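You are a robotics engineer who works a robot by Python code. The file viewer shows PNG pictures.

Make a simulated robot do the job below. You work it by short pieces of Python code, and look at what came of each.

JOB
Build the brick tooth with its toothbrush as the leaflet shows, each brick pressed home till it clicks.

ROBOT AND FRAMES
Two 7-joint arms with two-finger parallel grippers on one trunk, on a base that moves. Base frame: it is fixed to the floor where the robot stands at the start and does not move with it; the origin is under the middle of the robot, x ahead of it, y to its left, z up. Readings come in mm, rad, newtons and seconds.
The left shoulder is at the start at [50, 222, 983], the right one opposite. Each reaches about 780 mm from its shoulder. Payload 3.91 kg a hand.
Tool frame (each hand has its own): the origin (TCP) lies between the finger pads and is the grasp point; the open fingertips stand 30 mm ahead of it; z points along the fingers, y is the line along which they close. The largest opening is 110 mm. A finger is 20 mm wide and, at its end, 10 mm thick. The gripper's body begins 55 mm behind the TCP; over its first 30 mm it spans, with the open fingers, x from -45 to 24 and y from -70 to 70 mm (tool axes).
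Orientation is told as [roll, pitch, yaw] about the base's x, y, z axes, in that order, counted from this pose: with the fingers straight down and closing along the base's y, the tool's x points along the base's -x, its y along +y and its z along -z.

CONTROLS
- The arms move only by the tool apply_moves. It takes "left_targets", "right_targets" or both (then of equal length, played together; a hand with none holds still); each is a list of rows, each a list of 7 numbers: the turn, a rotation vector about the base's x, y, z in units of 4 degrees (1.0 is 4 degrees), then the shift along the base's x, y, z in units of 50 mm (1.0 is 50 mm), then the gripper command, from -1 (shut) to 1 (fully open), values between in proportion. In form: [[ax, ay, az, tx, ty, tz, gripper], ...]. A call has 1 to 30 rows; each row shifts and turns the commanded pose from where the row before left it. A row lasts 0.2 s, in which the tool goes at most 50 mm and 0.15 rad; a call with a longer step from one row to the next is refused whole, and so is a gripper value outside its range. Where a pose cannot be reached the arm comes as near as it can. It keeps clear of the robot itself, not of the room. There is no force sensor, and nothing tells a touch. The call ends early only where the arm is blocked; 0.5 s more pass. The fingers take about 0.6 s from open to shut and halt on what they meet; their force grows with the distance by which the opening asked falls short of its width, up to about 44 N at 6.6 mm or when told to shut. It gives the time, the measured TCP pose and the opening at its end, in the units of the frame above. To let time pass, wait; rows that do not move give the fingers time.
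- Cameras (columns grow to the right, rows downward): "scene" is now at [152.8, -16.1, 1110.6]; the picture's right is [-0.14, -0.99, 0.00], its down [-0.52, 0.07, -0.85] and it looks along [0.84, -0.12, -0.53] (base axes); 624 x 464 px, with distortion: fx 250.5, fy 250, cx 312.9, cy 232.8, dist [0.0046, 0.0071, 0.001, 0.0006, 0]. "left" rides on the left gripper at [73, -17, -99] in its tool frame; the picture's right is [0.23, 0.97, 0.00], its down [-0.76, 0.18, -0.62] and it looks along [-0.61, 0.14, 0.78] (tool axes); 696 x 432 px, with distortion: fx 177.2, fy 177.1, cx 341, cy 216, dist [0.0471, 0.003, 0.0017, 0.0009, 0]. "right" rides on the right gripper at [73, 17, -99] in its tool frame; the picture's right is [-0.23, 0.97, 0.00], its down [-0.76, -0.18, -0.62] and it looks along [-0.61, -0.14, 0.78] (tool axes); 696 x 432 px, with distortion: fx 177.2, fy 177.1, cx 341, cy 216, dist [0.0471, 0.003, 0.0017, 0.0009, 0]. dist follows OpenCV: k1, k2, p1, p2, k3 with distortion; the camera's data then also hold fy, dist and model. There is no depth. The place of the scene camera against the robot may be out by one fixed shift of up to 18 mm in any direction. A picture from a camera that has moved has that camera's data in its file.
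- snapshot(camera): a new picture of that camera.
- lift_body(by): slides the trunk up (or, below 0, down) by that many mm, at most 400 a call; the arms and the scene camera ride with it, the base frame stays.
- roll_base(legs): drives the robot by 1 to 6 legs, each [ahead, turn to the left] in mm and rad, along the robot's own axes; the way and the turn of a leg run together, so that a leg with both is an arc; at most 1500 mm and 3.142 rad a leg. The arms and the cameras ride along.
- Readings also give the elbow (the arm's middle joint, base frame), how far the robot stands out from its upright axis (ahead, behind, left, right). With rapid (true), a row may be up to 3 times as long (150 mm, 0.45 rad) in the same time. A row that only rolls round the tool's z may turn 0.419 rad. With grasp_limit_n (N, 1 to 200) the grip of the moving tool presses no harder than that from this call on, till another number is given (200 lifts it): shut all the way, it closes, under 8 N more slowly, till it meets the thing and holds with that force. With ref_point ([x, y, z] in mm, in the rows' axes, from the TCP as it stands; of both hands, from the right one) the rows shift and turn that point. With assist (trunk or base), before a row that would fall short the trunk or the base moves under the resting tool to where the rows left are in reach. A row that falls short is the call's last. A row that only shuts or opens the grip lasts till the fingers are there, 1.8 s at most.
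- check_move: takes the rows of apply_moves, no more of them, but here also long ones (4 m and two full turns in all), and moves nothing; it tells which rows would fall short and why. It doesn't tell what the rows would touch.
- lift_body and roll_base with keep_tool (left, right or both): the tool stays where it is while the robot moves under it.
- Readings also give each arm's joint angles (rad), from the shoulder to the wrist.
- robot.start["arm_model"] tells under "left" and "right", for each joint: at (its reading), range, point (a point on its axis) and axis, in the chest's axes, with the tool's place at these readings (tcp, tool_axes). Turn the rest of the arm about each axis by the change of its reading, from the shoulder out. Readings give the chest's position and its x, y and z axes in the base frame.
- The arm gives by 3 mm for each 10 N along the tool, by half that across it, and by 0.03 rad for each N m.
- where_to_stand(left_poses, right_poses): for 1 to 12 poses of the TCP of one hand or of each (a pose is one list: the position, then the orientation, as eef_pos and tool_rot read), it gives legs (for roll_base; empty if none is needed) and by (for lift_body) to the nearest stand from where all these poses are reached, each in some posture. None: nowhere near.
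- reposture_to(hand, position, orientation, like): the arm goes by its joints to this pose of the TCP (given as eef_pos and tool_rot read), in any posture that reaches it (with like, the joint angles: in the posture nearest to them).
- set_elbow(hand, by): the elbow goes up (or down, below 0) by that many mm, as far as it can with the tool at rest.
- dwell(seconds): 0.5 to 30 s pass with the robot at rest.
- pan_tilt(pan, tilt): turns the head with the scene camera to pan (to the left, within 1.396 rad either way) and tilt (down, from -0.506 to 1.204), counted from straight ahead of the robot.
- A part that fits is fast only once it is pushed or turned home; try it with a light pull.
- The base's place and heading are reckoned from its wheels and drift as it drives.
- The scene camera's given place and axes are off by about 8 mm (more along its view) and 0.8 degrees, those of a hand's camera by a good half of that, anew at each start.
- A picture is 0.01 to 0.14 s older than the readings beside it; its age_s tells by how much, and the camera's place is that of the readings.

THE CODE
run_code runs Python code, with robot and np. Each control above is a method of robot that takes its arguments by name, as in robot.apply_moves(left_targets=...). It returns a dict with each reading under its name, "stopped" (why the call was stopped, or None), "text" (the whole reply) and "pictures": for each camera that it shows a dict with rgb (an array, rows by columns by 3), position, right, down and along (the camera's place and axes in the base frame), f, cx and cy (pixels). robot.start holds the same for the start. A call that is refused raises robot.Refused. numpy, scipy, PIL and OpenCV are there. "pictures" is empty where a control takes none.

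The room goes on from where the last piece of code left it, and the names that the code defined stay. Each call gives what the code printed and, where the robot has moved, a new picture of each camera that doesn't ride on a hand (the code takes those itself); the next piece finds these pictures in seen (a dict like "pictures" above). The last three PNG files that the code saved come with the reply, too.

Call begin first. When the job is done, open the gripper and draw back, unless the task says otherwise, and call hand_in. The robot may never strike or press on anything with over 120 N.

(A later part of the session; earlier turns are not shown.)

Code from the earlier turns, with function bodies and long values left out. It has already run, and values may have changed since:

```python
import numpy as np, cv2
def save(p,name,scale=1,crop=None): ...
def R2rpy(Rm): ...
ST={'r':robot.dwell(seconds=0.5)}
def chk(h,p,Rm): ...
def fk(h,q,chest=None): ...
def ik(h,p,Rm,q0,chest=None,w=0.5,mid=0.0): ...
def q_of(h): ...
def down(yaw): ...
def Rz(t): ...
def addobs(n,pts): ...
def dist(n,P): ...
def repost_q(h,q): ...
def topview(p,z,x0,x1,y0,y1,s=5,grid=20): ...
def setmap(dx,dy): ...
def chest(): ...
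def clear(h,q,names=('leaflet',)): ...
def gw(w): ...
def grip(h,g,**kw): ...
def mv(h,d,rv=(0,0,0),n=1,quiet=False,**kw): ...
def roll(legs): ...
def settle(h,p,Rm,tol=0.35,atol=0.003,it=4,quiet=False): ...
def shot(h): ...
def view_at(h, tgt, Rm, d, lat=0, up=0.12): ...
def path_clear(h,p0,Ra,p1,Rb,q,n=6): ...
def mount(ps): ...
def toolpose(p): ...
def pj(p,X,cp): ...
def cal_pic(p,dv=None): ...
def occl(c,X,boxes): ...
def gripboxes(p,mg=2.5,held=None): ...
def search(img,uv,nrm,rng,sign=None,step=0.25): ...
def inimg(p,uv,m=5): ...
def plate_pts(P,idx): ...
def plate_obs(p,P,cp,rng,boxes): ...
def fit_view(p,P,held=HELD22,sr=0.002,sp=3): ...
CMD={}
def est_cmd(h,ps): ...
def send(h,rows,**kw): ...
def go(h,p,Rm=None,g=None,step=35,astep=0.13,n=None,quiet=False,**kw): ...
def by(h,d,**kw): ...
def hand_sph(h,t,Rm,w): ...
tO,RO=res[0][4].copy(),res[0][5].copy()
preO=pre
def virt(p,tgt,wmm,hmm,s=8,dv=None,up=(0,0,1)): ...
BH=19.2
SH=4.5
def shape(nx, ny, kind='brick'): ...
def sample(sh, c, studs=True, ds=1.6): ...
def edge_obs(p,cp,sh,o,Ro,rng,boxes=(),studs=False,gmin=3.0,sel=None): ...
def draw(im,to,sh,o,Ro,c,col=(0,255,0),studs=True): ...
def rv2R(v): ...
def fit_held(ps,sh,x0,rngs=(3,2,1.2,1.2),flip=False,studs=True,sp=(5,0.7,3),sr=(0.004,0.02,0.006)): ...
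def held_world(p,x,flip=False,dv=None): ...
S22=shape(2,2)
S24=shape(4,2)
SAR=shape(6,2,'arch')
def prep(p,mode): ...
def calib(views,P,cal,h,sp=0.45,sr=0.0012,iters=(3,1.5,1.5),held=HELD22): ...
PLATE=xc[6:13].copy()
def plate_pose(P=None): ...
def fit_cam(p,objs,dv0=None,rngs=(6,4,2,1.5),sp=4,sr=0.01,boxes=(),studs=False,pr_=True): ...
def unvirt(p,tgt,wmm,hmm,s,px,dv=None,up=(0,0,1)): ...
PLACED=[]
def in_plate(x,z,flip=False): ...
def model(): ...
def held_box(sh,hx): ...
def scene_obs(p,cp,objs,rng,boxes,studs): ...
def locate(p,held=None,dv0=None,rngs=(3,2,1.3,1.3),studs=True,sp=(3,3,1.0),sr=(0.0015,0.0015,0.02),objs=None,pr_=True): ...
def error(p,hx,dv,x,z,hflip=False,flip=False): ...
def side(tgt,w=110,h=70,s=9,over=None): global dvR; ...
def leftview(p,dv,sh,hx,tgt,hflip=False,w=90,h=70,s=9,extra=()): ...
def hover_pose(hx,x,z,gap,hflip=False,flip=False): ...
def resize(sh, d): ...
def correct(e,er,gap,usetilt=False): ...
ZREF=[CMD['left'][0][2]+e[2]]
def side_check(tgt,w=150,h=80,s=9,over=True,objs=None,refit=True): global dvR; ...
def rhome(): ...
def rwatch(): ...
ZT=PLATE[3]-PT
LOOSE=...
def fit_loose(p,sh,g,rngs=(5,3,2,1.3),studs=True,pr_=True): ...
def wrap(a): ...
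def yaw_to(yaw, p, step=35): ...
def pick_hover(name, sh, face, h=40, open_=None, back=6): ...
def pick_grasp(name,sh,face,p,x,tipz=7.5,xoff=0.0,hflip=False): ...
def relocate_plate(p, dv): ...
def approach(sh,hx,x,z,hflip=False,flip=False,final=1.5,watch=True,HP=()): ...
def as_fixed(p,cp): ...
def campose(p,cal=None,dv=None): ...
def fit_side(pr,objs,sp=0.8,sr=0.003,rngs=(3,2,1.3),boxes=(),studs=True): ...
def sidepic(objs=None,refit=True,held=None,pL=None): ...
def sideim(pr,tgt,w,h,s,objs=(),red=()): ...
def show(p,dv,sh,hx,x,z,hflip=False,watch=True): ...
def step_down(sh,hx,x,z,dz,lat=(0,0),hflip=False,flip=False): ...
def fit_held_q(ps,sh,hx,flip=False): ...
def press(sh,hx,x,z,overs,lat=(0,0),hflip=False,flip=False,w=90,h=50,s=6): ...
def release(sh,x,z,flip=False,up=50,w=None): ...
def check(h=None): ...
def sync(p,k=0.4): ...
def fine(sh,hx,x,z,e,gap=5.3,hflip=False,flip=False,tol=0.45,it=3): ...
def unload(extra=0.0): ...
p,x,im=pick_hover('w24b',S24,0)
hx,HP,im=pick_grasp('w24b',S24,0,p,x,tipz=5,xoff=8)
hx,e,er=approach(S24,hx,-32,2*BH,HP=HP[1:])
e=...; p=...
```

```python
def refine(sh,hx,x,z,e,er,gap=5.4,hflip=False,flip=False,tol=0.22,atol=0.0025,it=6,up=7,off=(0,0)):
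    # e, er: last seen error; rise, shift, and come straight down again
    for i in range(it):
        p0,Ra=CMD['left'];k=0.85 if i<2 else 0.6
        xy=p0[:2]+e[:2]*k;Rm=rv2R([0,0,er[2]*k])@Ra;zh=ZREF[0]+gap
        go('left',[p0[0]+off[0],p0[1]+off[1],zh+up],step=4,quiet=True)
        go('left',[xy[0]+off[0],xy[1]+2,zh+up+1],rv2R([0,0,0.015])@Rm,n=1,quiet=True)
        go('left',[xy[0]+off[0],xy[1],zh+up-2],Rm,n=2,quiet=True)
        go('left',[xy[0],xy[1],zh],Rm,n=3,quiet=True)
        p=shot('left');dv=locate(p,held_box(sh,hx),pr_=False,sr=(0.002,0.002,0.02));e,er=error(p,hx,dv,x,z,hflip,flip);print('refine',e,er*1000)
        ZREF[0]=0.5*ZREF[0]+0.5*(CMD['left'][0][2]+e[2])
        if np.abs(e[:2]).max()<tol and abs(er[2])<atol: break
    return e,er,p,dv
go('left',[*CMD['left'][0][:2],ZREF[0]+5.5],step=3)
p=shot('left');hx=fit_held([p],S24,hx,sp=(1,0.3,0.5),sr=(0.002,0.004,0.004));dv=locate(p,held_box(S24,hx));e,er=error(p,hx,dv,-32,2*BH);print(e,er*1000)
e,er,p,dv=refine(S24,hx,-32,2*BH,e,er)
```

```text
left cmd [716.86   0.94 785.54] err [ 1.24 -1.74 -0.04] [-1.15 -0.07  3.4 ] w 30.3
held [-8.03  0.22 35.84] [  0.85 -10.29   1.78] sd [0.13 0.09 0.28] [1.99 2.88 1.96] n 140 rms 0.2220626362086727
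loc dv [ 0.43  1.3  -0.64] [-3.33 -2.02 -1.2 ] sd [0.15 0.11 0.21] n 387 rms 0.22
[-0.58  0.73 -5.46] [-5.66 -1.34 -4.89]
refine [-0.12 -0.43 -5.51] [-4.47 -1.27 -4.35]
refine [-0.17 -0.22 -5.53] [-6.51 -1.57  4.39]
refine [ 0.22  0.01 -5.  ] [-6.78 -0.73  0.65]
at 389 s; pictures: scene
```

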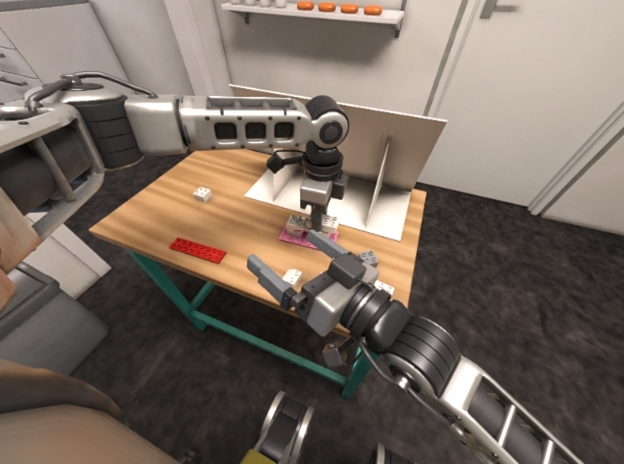

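```python
p,dv,h2,e=press(S24,hx,-32,2*BH,[-3.5,-1.5,0.5,2.5],w=130,h=55,s=6)
```

```text
side dv [ 0.58 -0.41 -0.66] [-0.42  0.06  0.84] n 494 rms 0.38
cmd below seat -3.5 gap 3.92 F~1 lat [0.5  0.02] rot [-6.77  0.39  0.66] slip [-0.09  0.02  0.15] 0 dv [0.31 1.66 0.03] w 30.3
cmd below seat -1.5 gap 3.25 F~6 lat [0.5  0.03] rot [-6.19  0.43  1.63] slip [-0.08  0.03  0.15] 1 dv [ 0.89  1.13 -0.22] w 30.3
cmd below seat 0.5 gap 2.98 F~12 lat [0.6  0.06] rot [-6.28  2.58  1.44] slip [-0.16  0.05  0.28] 0 dv [ 0.8   1.16 -0.38] w 30.3
cmd below seat 2.5 gap 2.74 F~17 lat [0.6  0.03] rot [-5.82  2.81  2.03] slip [-0.06  0.    0.07] 1 dv [ 0.79  1.17 -0.41] w 30.3
at 396 s; pictures: scene, a.png
```

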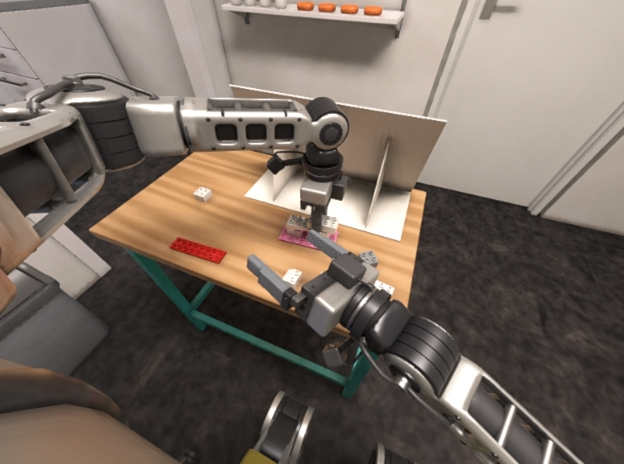

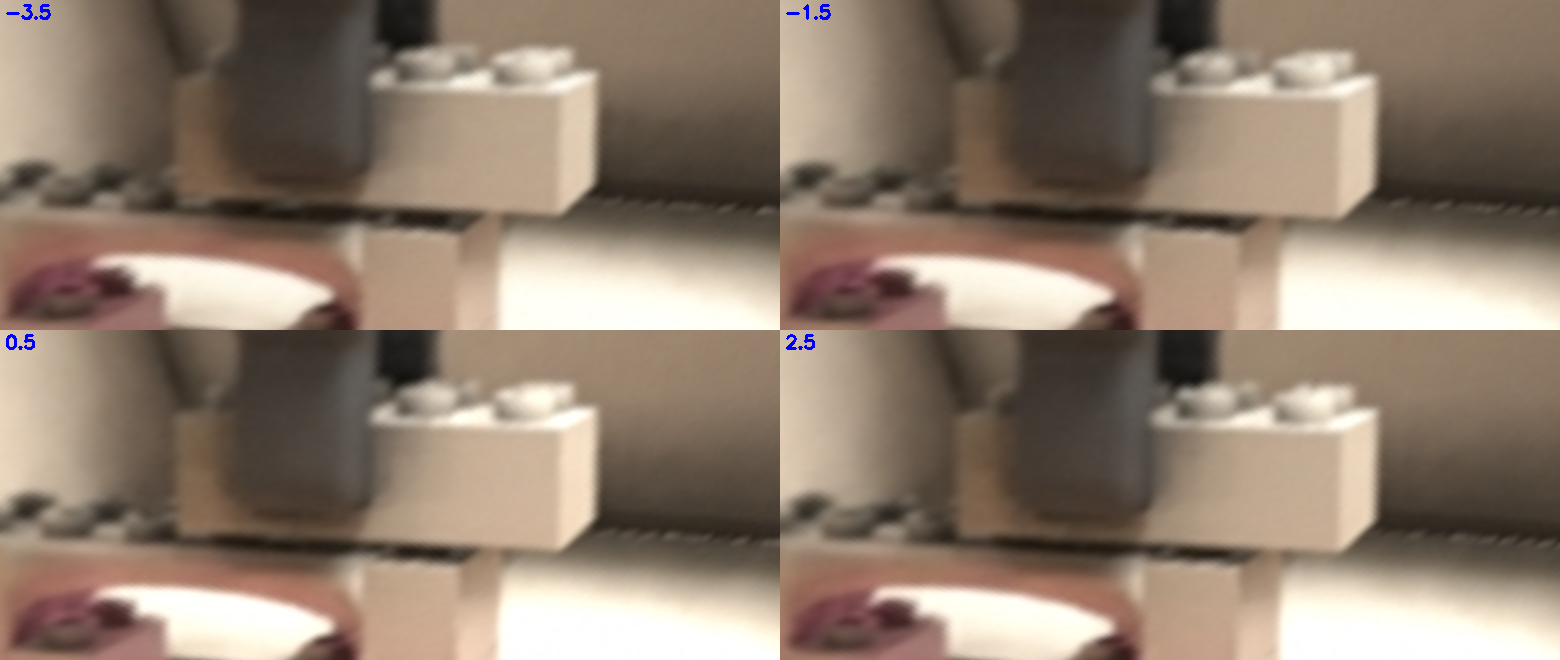

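```python
p,dv,h2,e=press(S24,hx,-32,2*BH,[5,8,10.5,13],w=130,h=55,s=6)
```

```text
side dv [ 0.28  0.12 -0.23] [-0.19 -0.78  0.42] n 486 rms 0.37
cmd below seat 5.0 gap 2.38 F~25 lat [0.61 0.05] rot [-5.56  2.86  2.2 ] slip [-0.16  0.01  0.18] -1 dv [ 0.32  1.12 -0.8 ] w 30.3
cmd below seat 8.0 gap -0.13 F~26 lat [0.51 0.09] rot [-5.19  0.06  2.01] slip [-0.41  0.04  0.52] -2 dv [-0.12  2.   -0.47] w 30.3
cmd below seat 10.5 gap 0.21 F~36 lat [ 0.5  -0.08] rot [ 0.92 -2.45  1.63] slip [-0.38  0.02  0.42] -2 dv [ 0.08  2.52 -0.06] w 30.3
cmd below seat 13.0 gap 0.20 F~44 lat [ 0.5  -0.06] rot [ 1.24 -2.49  1.34] slip [-0.36  0.07  0.51] -1 dv [ 0.18  2.61 -0.07] w 30.3
at 403 s; pictures: scene, a.png
```

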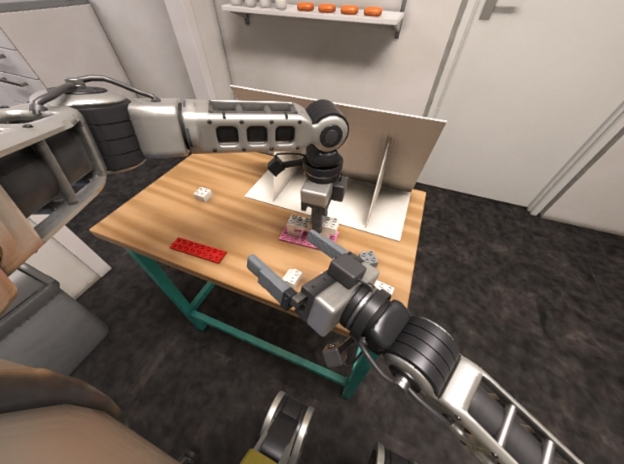

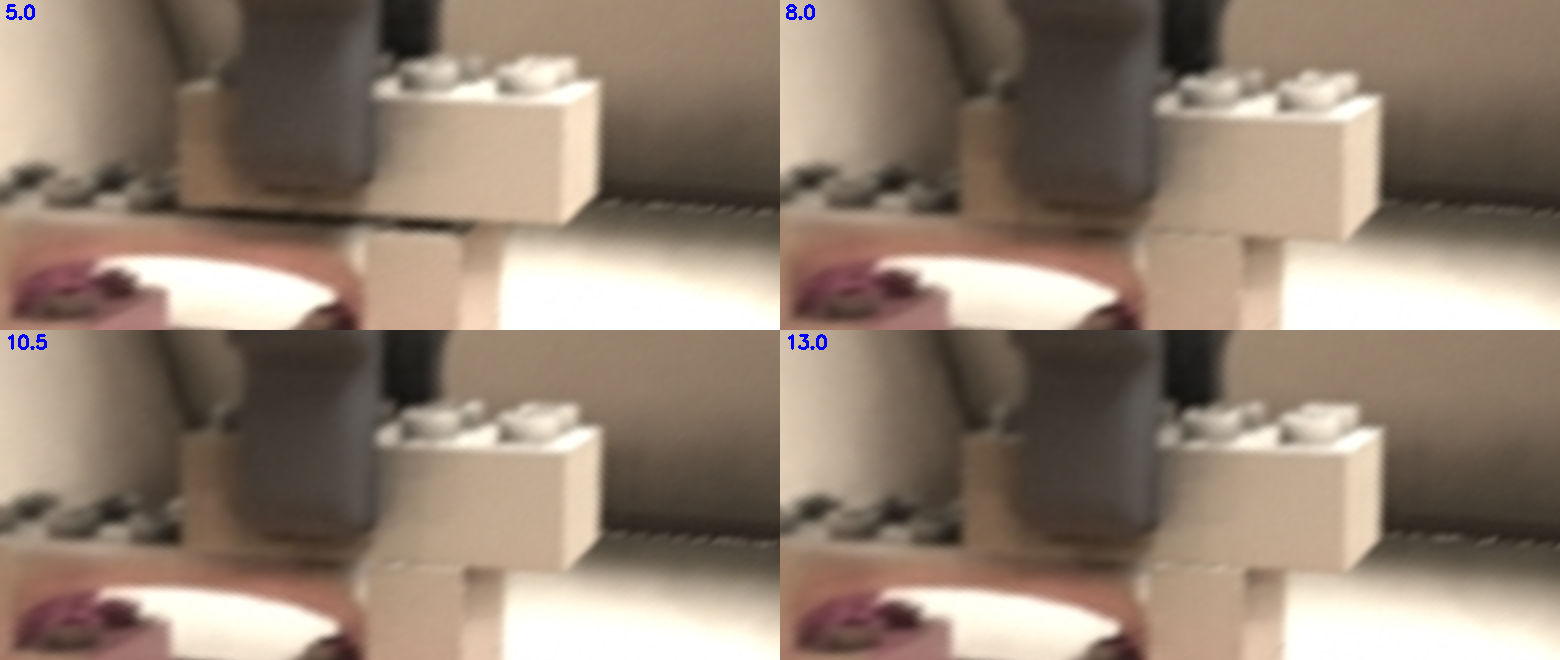

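```python
unload();release(S24,-32,2*BH);p,pr=check()
rhome()
farO=preO+np.array([-140,-20,20]);print(chk('right',farO,RO))
q,e_=ik('right',farO,RO,q_of('right'),mid=1);print(q,e_,fk('right',q)[2][3],clear('right',q,('leaflet','table','chair')))
```

```text
loc dv [ 1.26  1.52 -0.02] [-3.25  0.27 -1.61] sd [0.14 0.14 0.17] n 588 rms 0.26
plate now [740.59  -1.07] -0.0228
side dv [-0.86 -1.44 -0.35] [ 0.82 -0.11  0.91] n 575 rms 0.36
every row is in reach
[ 1.1   1.29 -1.71  2.09 -2.68 -0.51 -2.18] 0.009261721404060584 [  77.65  420.06 1015.78] {'leaflet': (206, 17), 'table': (172, 17), 'chair': (426, 10)}
at 410 s; pictures: scene, a.png, c.png
```

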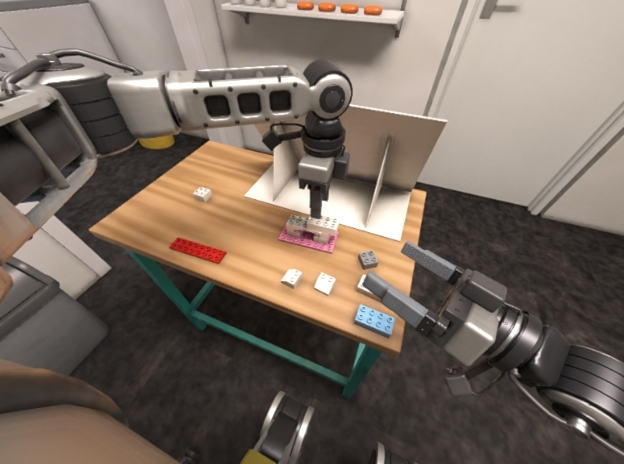

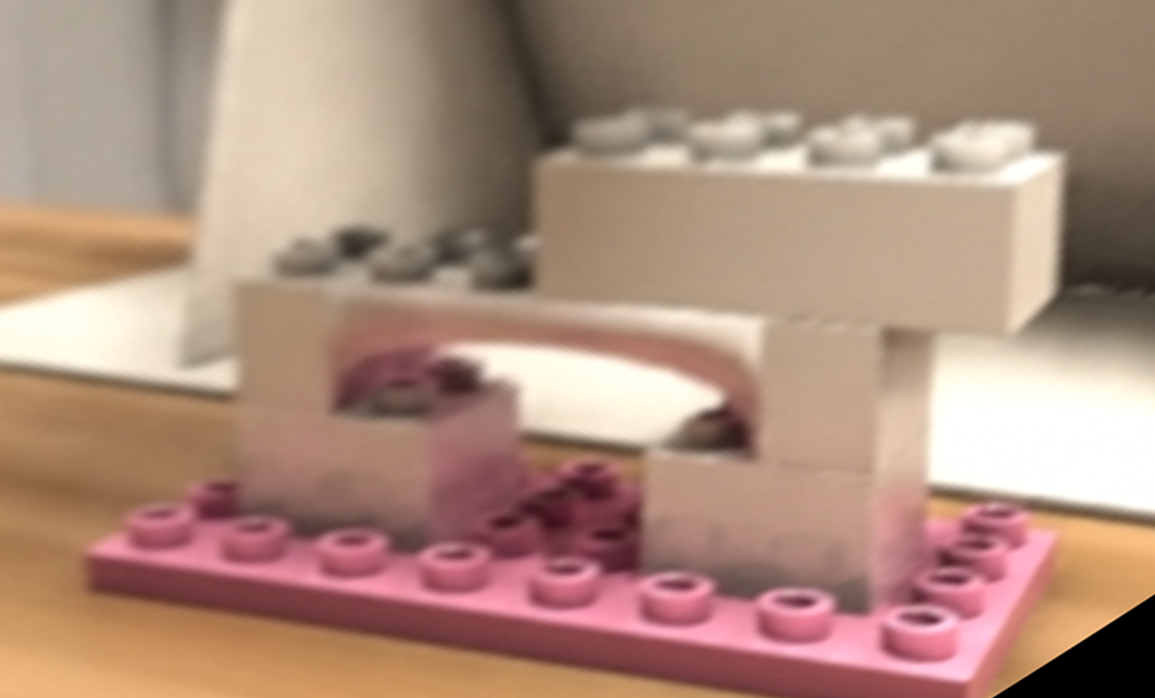

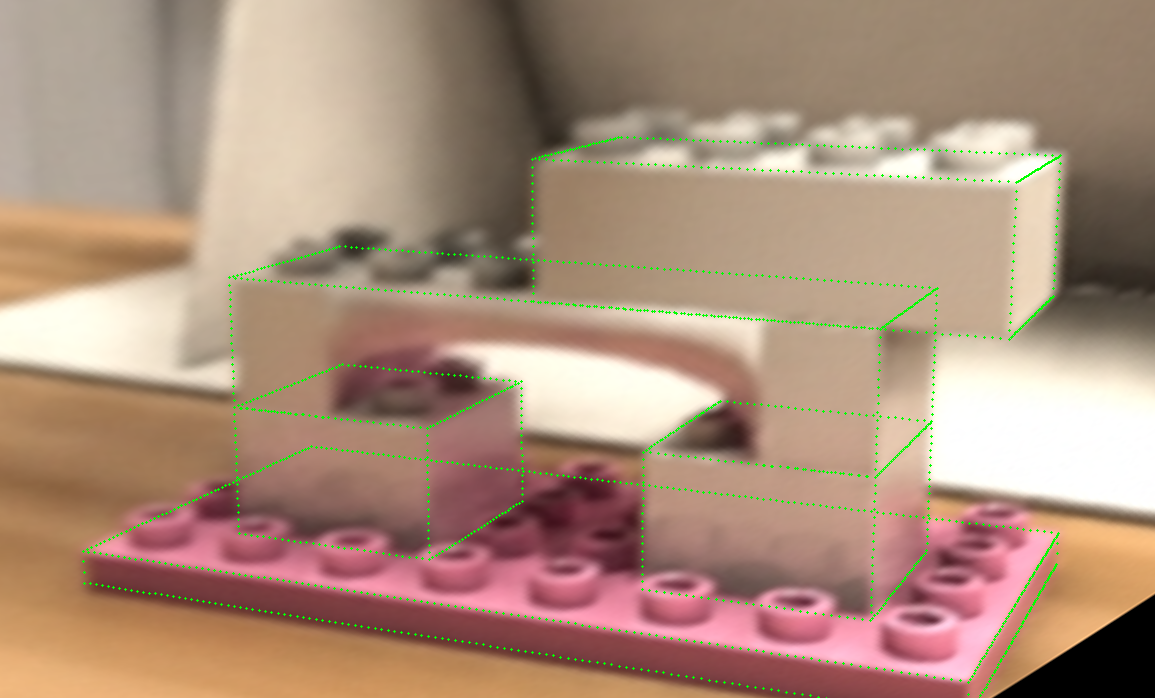

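```python
def rfar(): go('right',farO,RO,step=35,quiet=True)
rfar();print(q_of('right'),ST['r']['right_elbow'])
go('left',[680,70,860],quiet=True)
p,x,im=pick_hover('w24',S24,0,open_=50);save(im,'b.png');print(sync(p,0.3))
save(topview(cal_pic(p),ZT+BH,510,720,-10,200,4),'a.png')
```

```text
[ 1.05  1.29 -1.65  2.08 -2.72 -0.52 -2.15] [80.8, 420.2, 1011.5]
left cmd [573.  97. 860.] err [-0.3  0.   0.1] [-0.   -5.1   3.41] w 50.3
loose [576.53 100.94 699.01] -0.2188 n 208 rms 0.25
q [ 1.32  0.35 -1.6   1.72  1.32 -1.5  -0.26] {'leaflet': (94, 16)}
(array([ 0.18,  0.43, -1.43]), array([-0.24, -2.82,  2.29]))
at 415 s; pictures: scene, b.png, a.png
```

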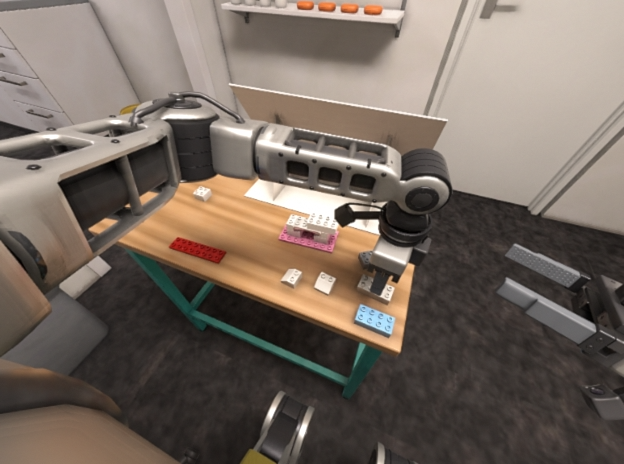

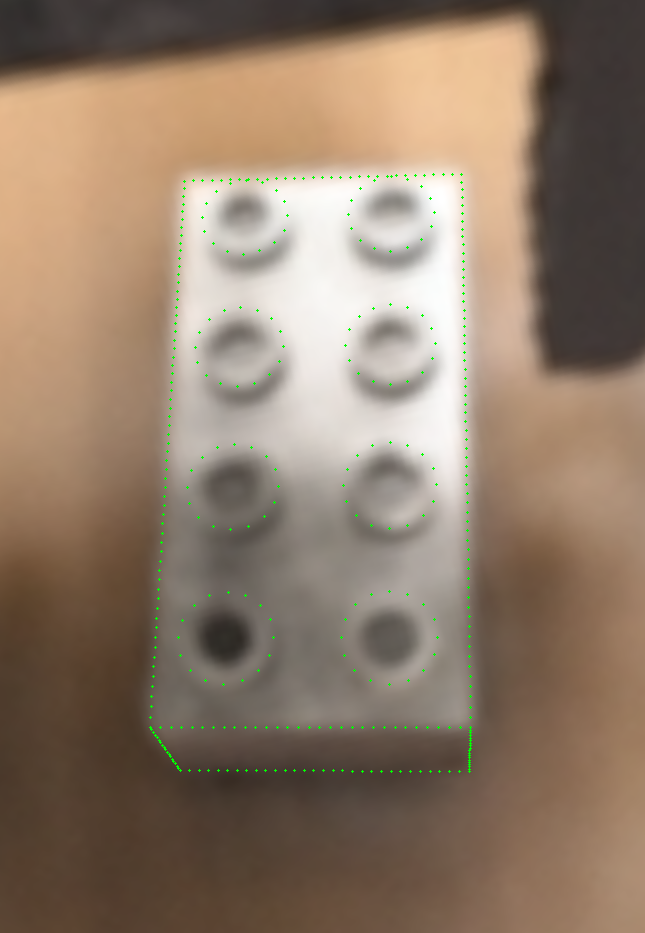

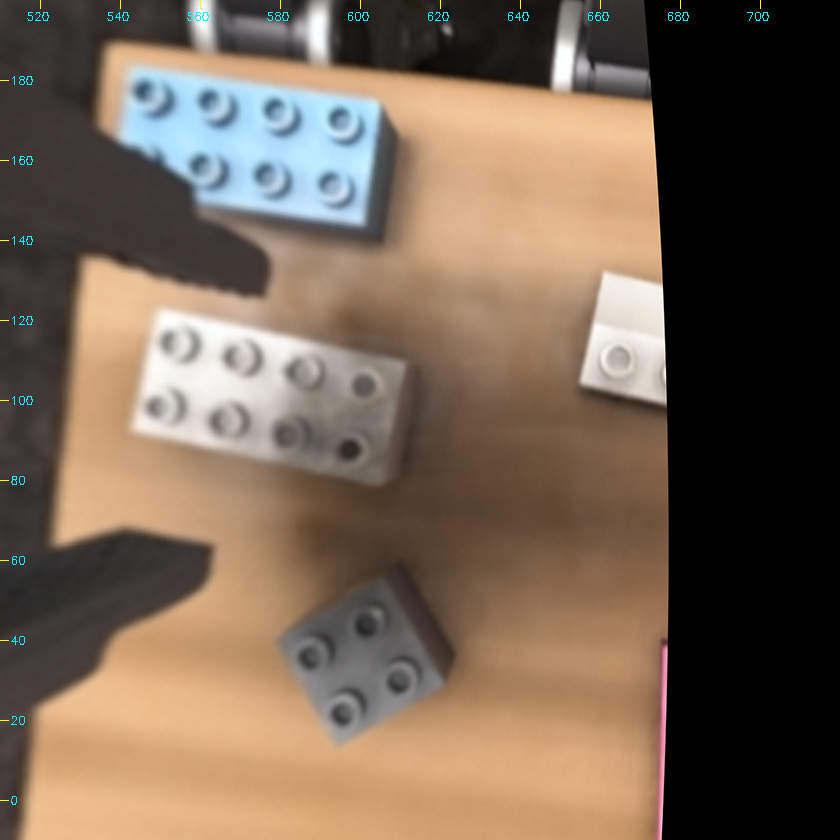

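```python
LOOSE['grey']=[600,35,0.52];LOOSE['blue']=[571,163,-0.135]
XB=0.2
def approach(sh,hx,x,z,away=0.0,hflip=False,flip=False,HP=(),g1=9.5):
    off=plate_pose()[1][:,0]*away
    t1,R1=hover_pose(hx*[1,1,1,0,0,1],x,z,SH+5,hflip,flip);t1=t1+off;p0=CMD['left'][0]
    top=max([zz+s['h'] for s,_,zz,_ in PLACED]+[0])+PLATE[3]+SH
    zs=max(top+hx[2]+20,t1[2]+25,800)
    if p0[2]<zs: go('left',[p0[0],p0[1],zs],quiet=True)
    zs=max(zs,min(p0[2],860))
    yaw_to(R2rpy(R1)[2],[t1[0],t1[1],zs]);print('q',q_of('left'),clear('left',q_of('left')))
    rhome();rwatch()
    go('left',t1+[0,0,17],R1,step=15,quiet=True)
    pa=shot('left');dv=locate(pa,held_box(sh,hx),rngs=(4,3,2,1.3),sr=(0.002,0.002,0.02));e,er=error(pa,hx,dv,x,z,hflip,flip);print('err',e,er*1000)
    assert np.abs((e+off)[:2]).max()<4
    er2=er*[0.6,0.4,1];correct(e+off,er2,-e[2]-1,True)
    by('left',[0,0,g1+e[2]+1],step=4,quiet=True)
    p=shot('left');hx=fit_held(list(HP)+[pa,p],sh,hx,flip=hflip,sp=(1,0.3,0.5),sr=(0.002,0.004,0.004))
    dv=locate(p,held_box(sh,hx),sr=(0.002,0.002,0.02));e,er=error(p,hx,dv,x,z,hflip,flip);print('err',e,er*1000)
    ZREF[0]=CMD['left'][0][2]+e[2]
    show(p,dv,sh,hx,x,z,hflip,True)
    return hx,e,er
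def refine(sh,hx,x,z,e,er,away=0.0,gap=5.4,hflip=False,flip=False,tol=0.25,atol=0.003,it=7,up=7):
    off=plate_pose()[1][:2,0]*away
    for i in range(it):
        p0,Ra=CMD['left'];k=(1.0 if i==0 else 0.8) if i<2 else 0.55
        xy=p0[:2]+(e[:2]-[XB,0])*k;Rm=rv2R([0,0,er[2]*min(k,0.7)])@Ra;zh=ZREF[0]+gap
        go('left',[xy[0]+off[0],p0[1],zh+up],step=4,quiet=True)
        go('left',[xy[0]+off[0],xy[1]+2,zh+up+1],rv2R([0,0,0.015])@Rm,n=1,quiet=True)
        go('left',[xy[0]+off[0],xy[1],zh+up-2],Rm,n=2,quiet=True)
        go('left',[xy[0],xy[1],zh],Rm,n=3,quiet=True)
        p=shot('left');dv=locate(p,held_box(sh,hx),pr_=False,sr=(0.002,0.002,0.02));e,er=error(p,hx,dv,x,z,hflip,flip);print('refine',e,er*1000,'dv',dv[:3])
        ZREF[0]=0.5*ZREF[0]+0.5*(CMD['left'][0][2]+e[2])
        if np.abs(e[:2]-[XB,0]).max()<tol and abs(er[2])<atol*32/max(sh['a'],16): break
    return e,er,p,dv
hx,HP,im=pick_grasp('w24',S24,0,p,x,tipz=5,xoff=-8);save(im,'c.png')
assert abs(hx[4])<0.02 and abs(hx[0]-8)<2.5
hx,e,er=approach(S24,hx,32,2*BH,away=1.8,HP=HP[1:])
```

```text
loose [576.15 100.94 699.5 ] -0.2194 n 152 rms 0.23
brick in tool [ 8.47 -0.37 36.01] yaw err -0.0042
left cmd [568.66 102.67 735.5 ] err [-1.36 -0.27  0.8 ] [ 0.55 -2.17  3.17] w 30.5
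held [ 8.02  0.19 36.12] [-0.33 -9.68  4.16] sd [0.15 0.1  0.27] [1.99 4.17 2.37] n 137 rms 0.18720333287286936
held [ 8.15  0.2  36.11] [ 0.13 -3.77  1.54] sd [0.09 0.08 0.24] [1.93 2.52 1.96] n 152 rms 0.1761150809784327
left cmd [766.23  -1.47 823.5 ] err [-1.33 -1.33 -0.1 ] [-1.06 -2.98  0.68] w 30.5
q [ 1.39  0.83 -1.48  1.64  1.44 -1.53 -0.65] {'leaflet': (19, 16)}
loc dv [-0.67 -1.08 -0.49] [-0.13  0.09 -7.26] sd [0.22 0.19 0.45] n 156 rms 0.29
err [ -1.4    2.21 -26.52] [0.98 3.37 7.49]
held [ 8.09  0.21 36.28] [ 0.32 -4.61  2.49] sd [0.08 0.07 0.2 ] [1.92 2.21 1.86] n 463 rms 0.1723353540355855
loc dv [-1.4  -1.12  0.07] [-0.18  0.02 -7.84] sd [0.18 0.16 0.35] n 132 rms 0.3
err [-1.63 -0.22 -8.36] [-0.79  0.18 -0.1 ]
side dv [-1.08 -1.48 -1.2 ] [0.83 0.26 1.12] n 533 rms 0.36
at 432 s; pictures: scene, c.png, a.png, b.png
```

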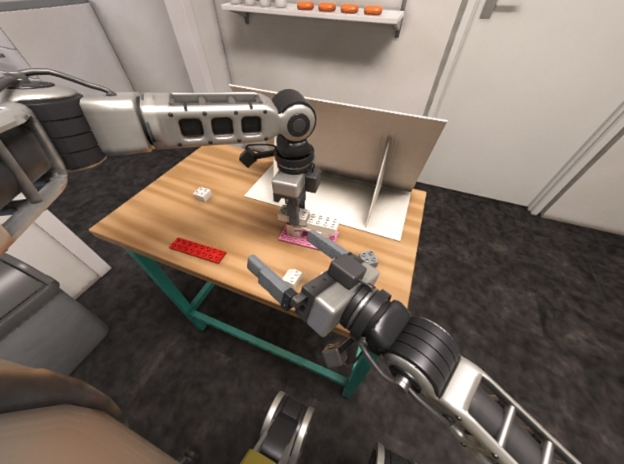

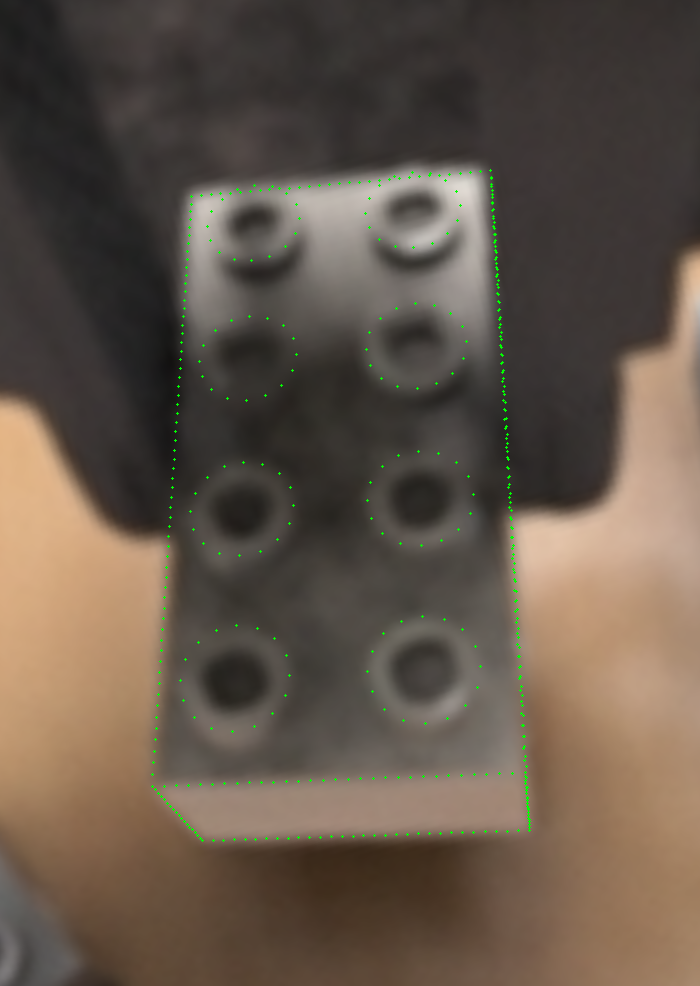

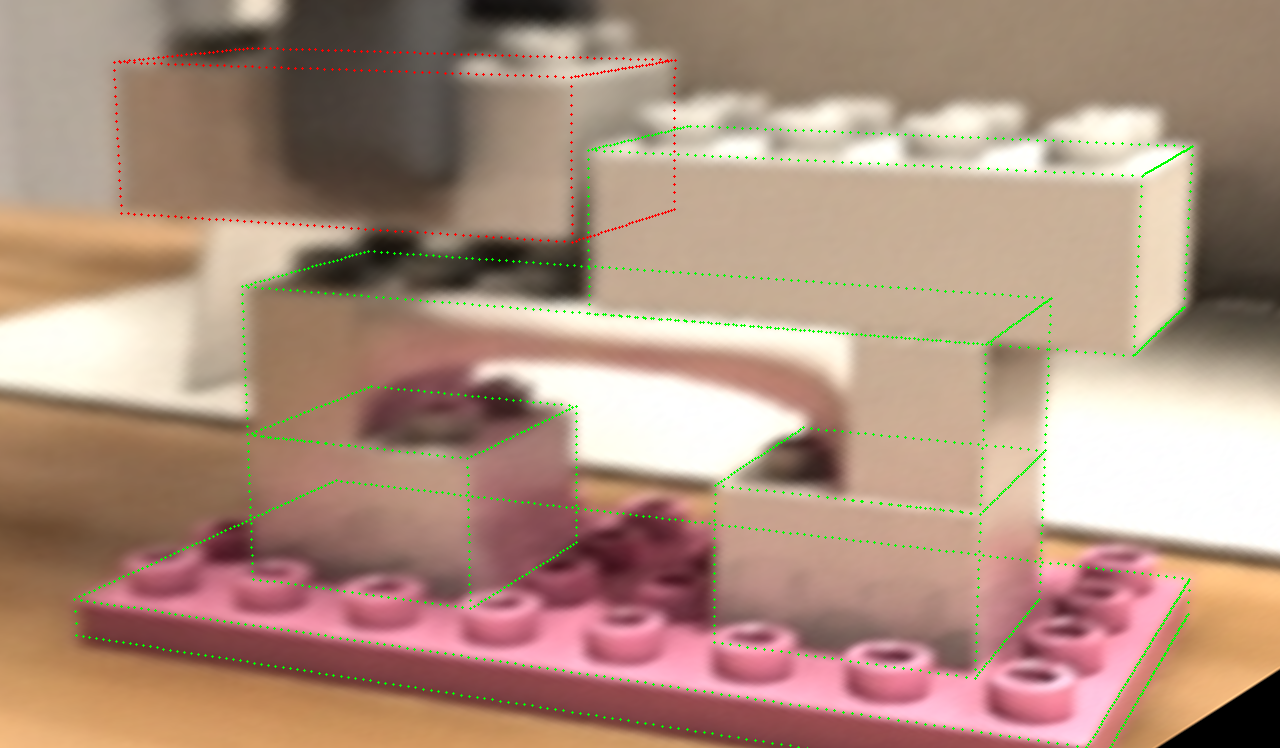

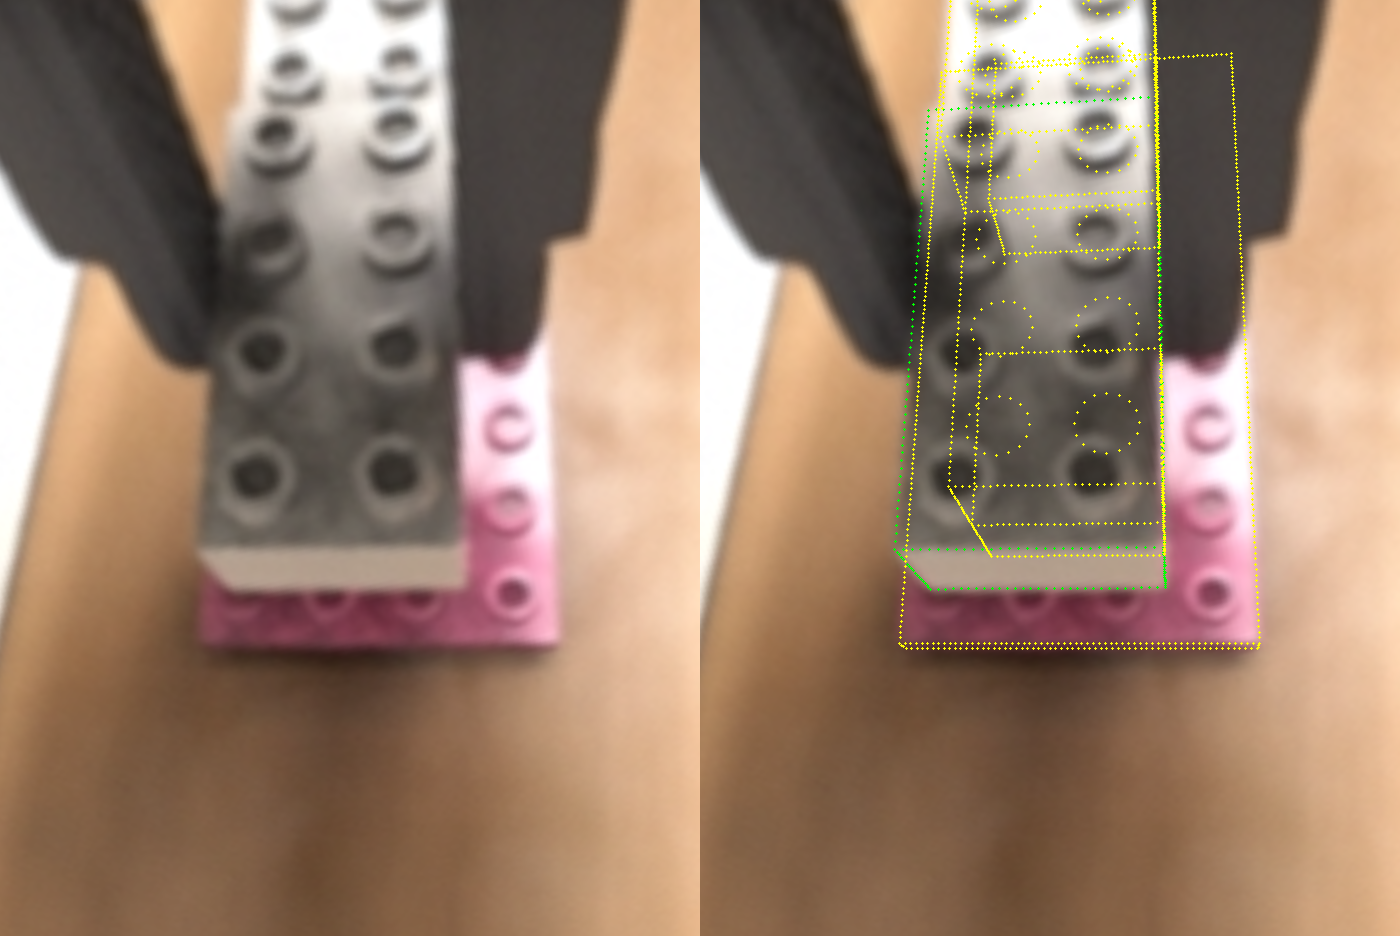

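```python
e,er,p,dv=refine(S24,hx,32,2*BH,e,er,away=1.5)
p,dv,h2,e=press(S24,hx,32,2*BH,[-3.5,-1.5,0.5,2.5],w=130,h=55,s=6)
```

```text
refine [ 0.04 -0.84 -6.01] [ 1.54 -5.55 -0.6 ] dv [-1.36 -0.3  -0.61]
refine [ 0.68  0.58 -4.61] [ 2.34 -6.48 -1.88] dv [-1.21 -1.5  -0.64]
refine [ 0.32  0.63 -6.08] [ 2.47 -7.15 -2.26] dv [ 0.15 -0.69 -0.09]
refine [ 0.54  0.15 -4.53] [ 0.93 -9.12  4.21] dv [-0.52 -0.75 -0.19]
refine [-0.01  0.12 -5.12] [ 1.76 -7.15  2.87] dv [ 0.26 -1.21 -1.14]
side dv [-1.   -1.45 -1.2 ] [ 1.03 -0.2   0.88] n 509 rms 0.36
cmd below seat -3.5 gap 3.95 F~1 lat [0.32 0.14] rot [ 1.28 -7.6   2.5 ] slip [0.   0.03 0.18] 3 dv [-1.05 -1.08 -0.36] w 30.5
cmd below seat -1.5 gap 3.25 F~6 lat [0.39 0.12] rot [ 2.72 -7.14  7.49] slip [-0.03  0.04  0.22] 2 dv [-1.15 -0.97 -0.56] w 30.5
cmd below seat 0.5 gap 3.11 F~12 lat [0.34 0.12] rot [ 0.92 -7.28  8.1 ] slip [-0.02  0.05  0.26] 2 dv [-1.3  -1.14  0.  ] w 30.5
cmd below seat 2.5 gap 3.13 F~19 lat [0.34 0.16] rot [ 0.99 -7.13  9.3 ] slip [-0.02  0.07  0.25] 3 dv [-1.32 -1.11  0.13] w 30.5
at 456 s; pictures: scene, a.png
```

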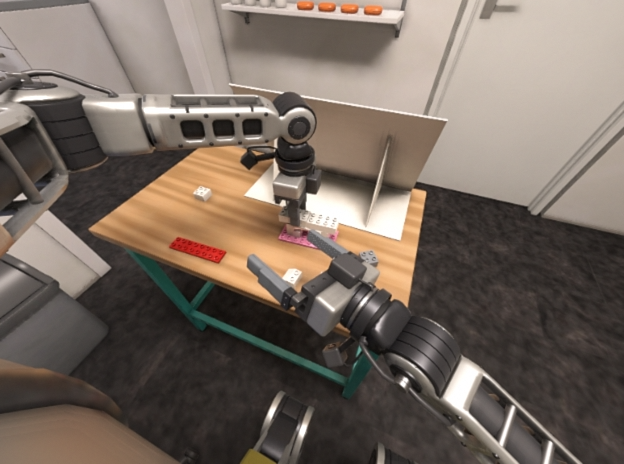

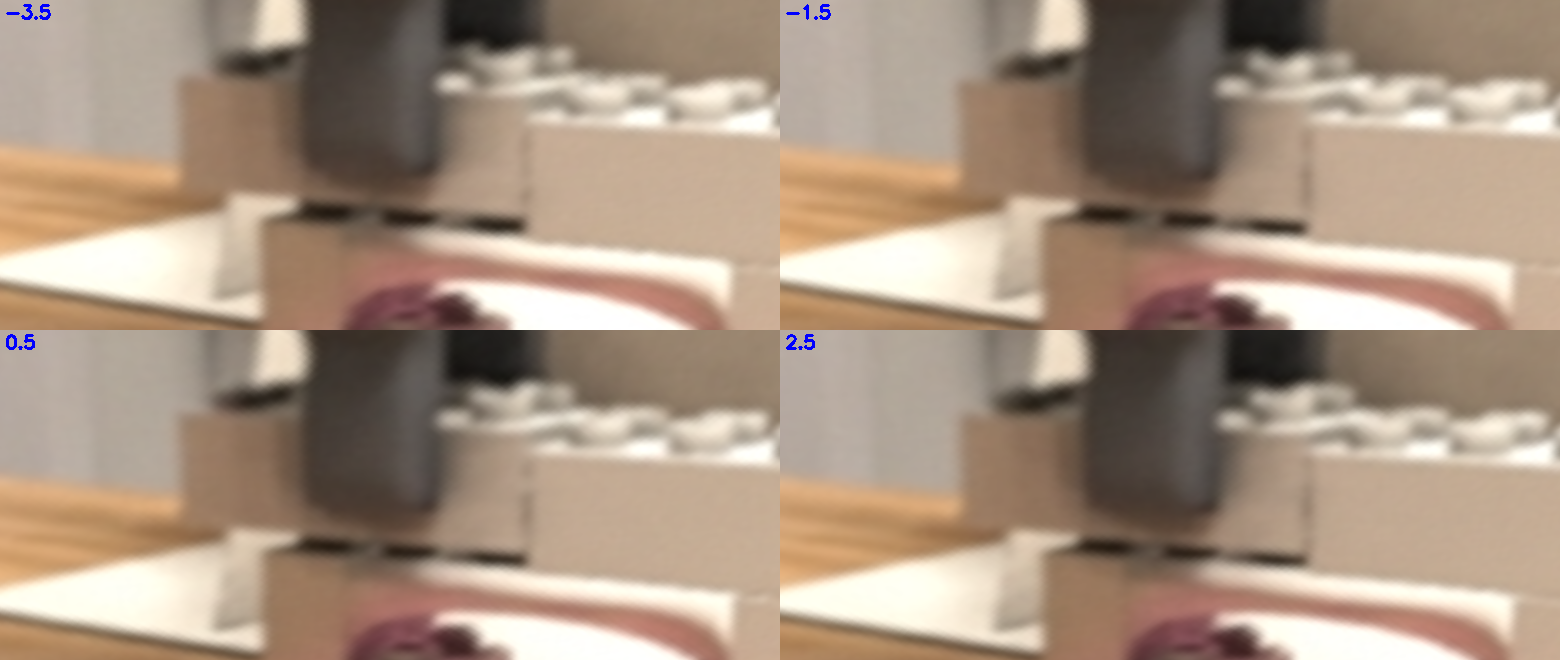

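```python
p,dv,h2,e=press(S24,hx,32,2*BH,[5,8],w=130,h=55,s=6)
if -e[2]<1.5: p,dv,h2,e=press(S24,hx,32,2*BH,[10.5,13],w=130,h=55,s=6)
```

```text
side dv [-1.5  -0.65 -0.69] [ 1.23 -1.07 -1.88] n 511 rms 0.34
cmd below seat 5.0 gap 2.94 F~26 lat [0.29 0.15] rot [ 4.43 -6.09  8.51] slip [-0.01  0.04  0.26] 3 dv [-0.63 -1.34  0.23] w 30.5
cmd below seat 8.0 gap 0.47 F~28 lat [0.37 0.08] rot [ 3.42 -4.39  6.3 ] slip [-0.05  0.12  0.54] 5 dv [-0.84 -1.48 -0.64] w 30.5
side dv [-1.54  0.02 -0.25] [ 0.84 -1.15 -2.51] n 471 rms 0.28
cmd below seat 10.5 gap 0.64 F~37 lat [0.25 0.11] rot [ 3.96 -2.49  8.49] slip [-0.04  0.1   0.48] 5 dv [-0.37 -0.73  0.27] w 30.5
cmd below seat 13.0 gap 0.46 F~45 lat [0.26 0.11] rot [ 3.41 -2.47  7.13] slip [-0.04  0.11  0.47] 4 dv [-0.39 -0.74  0.1 ] w 30.5
at 465 s; pictures: scene, a.png
```

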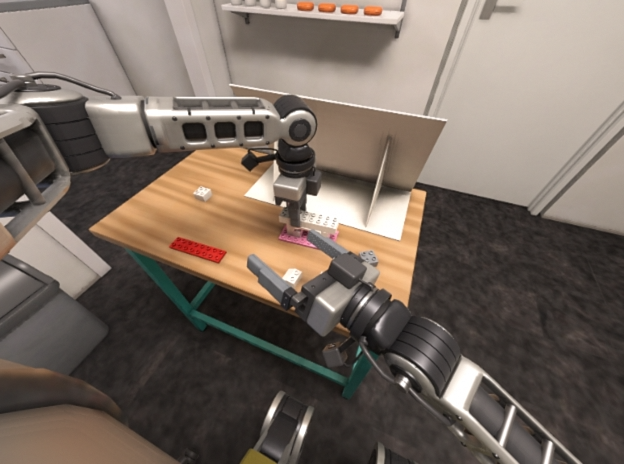

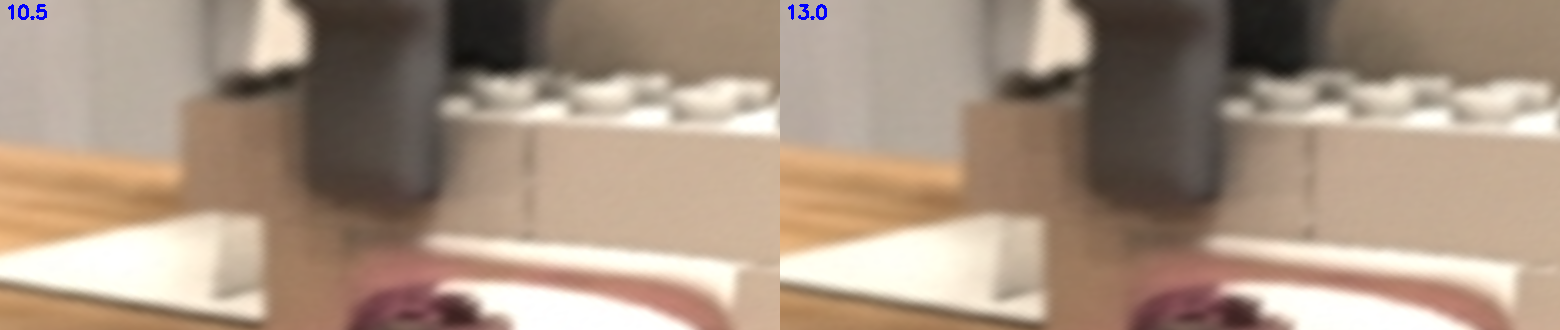

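```python
unload(0.3);release(S24,32,2*BH);p,pr=check()
rhome();rfar()
q,e_=ik('left',[600,35,736],down(-2.62),q_of('left'),mid=1);print(clear('left',q),e_)
go('left',[680,60,860],quiet=True)
p,x,im=pick_hover('grey',S22,0);save(im,'b.png');print(sync(p,0.3))
```

```text
loc dv [-0.19 -1.13  0.16] [-2.93 -1.12 -9.12] sd [0.14 0.13 0.21] n 516 rms 0.28
plate now [740.77  -0.16] -0.0137
side dv [-0.86 -0.63 -0.96] [ 1.4  -0.54  7.1 ] n 574 rms 0.29
{'leaflet': (33, 13)} 0.0023995458704698753
left cmd [600.  35. 860.] err [-1.5 -0.4 -1.7] [-6.2  -1.27  6.6 ] w 53.5
loose [599.64  34.35 700.42] 0.526 n 86 rms 0.16
q [ 1.32  0.39 -1.54  1.53  1.33 -1.5   0.23] {'leaflet': (41, 13)}
(array([-0.48, -0.34, -0.13]), array([-2.32, -4.38,  2.37]))
at 478 s; pictures: scene, a.png, c.png, b.png
```

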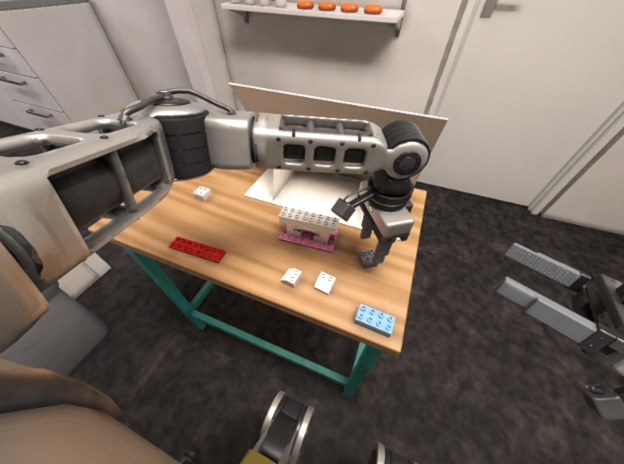

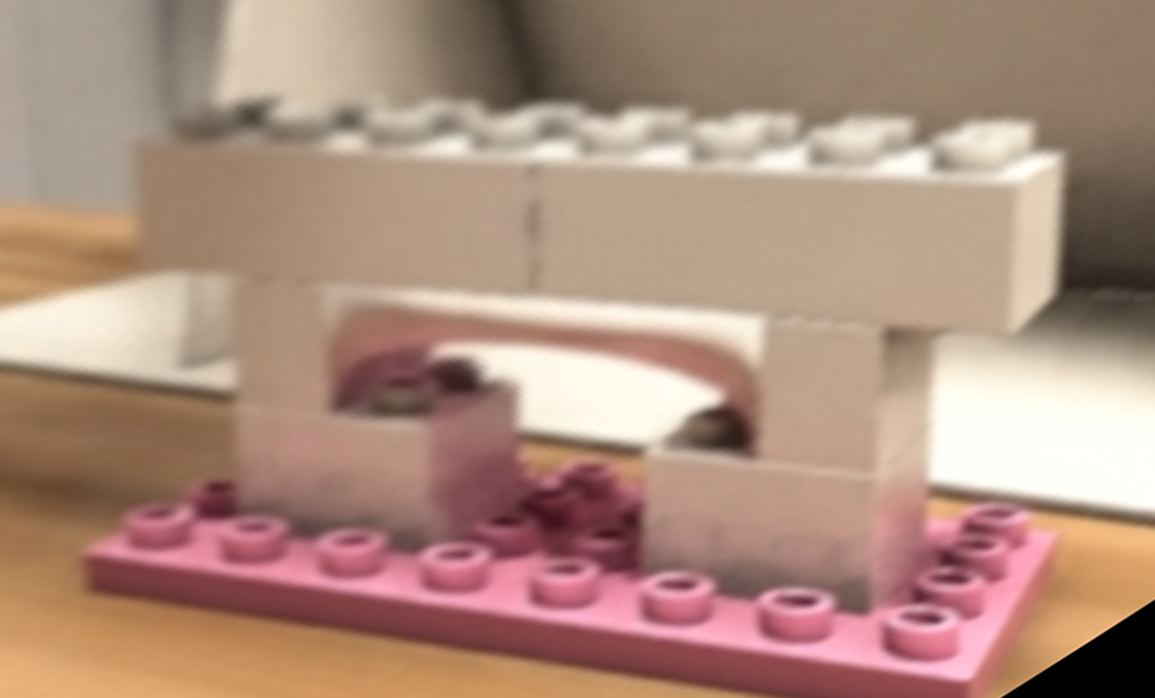

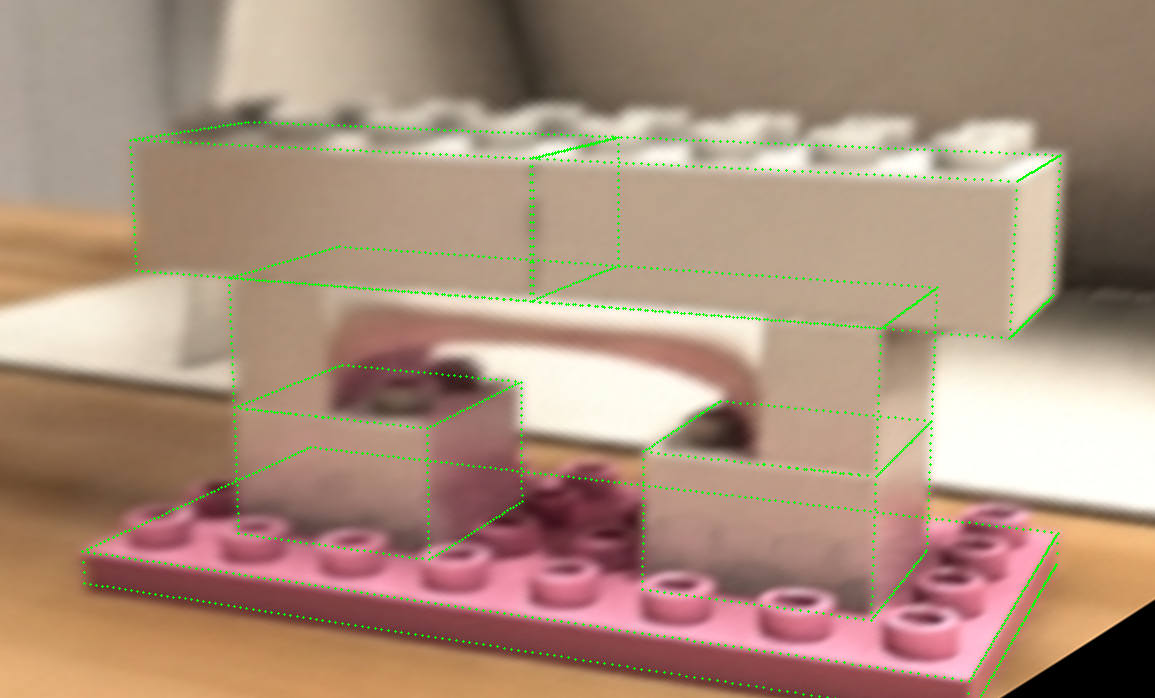

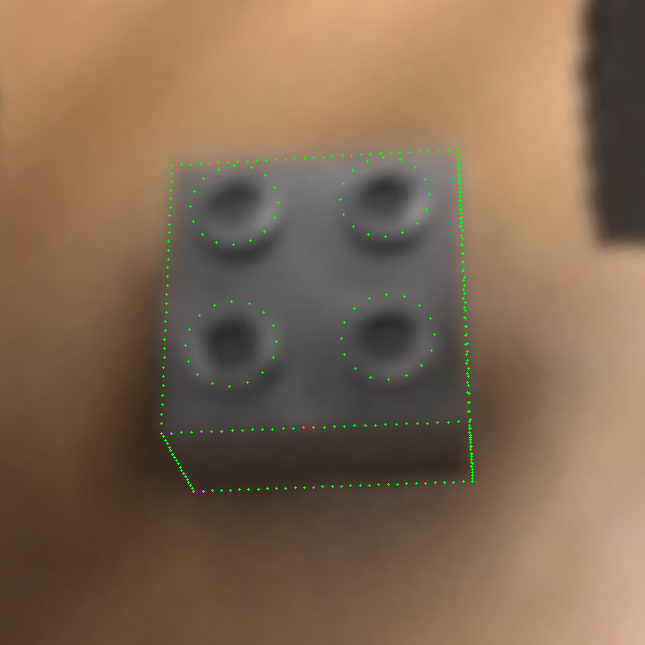

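```python
hx,HP,im=pick_grasp('grey',S22,0,p,x,tipz=5);save(im,'c.png')
assert abs(hx[4])<0.02 and abs(hx[0])<2.5
hx,e,er=approach(S22,hx,16,3*BH,HP=HP[1:])
```

```text
loose [599.63  34.17 700.23] 0.5233 n 88 rms 0.14
brick in tool [-0.11 -0.26 34.77] yaw err -0.0003
left cmd [599.82  34.85 735.5 ] err [ 0.38 -0.95 -0.1 ] [-1.95 -4.6   0.6 ] w 30.5
held [-0.29  0.21 35.19] [-0.15  1.19  0.43] sd [0.29 0.16 0.43] [1.99 4.   3.84] n 69 rms 0.10852708512337385
held [-0.4   0.19 35.29] [ 0.04 -1.15 -0.01] sd [0.22 0.13 0.41] [1.97 3.56 3.55] n 69 rms 0.1242848324217881
left cmd [757.17  -0.2  832.69] err [ 0.03 -1.8  -0.49] [-0.98  2.01  4.12] w 30.4
q [ 1.4   0.81 -1.47  1.65  1.45 -1.56 -0.62] {'leaflet': (22, 16)}
loc dv [ 0.29 -1.12  0.34] [-1.36  0.37  1.43] sd [0.12 0.15 0.28] n 319 rms 0.27
err [ -0.47   1.16 -25.81] [ 2.47 -2.51 -6.82]
held [-0.45  0.21 35.35] [ 0.25 -2.93  0.27] sd [0.19 0.11 0.34] [1.97 3.64 3.39] n 230 rms 0.1743369600632178
loc dv [ 0.6  -0.31  0.1 ] [-0.4   0.68 -0.5 ] sd [0.11 0.14 0.31] n 261 rms 0.3
err [ 0.17 -0.53 -9.71] [-0.5  -6.1   3.51]
side dv [ 0.02 -1.21 -1.18] [ 1.44 -0.78  8.46] n 574 rms 0.29
at 493 s; pictures: scene, c.png, a.png, b.png
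```

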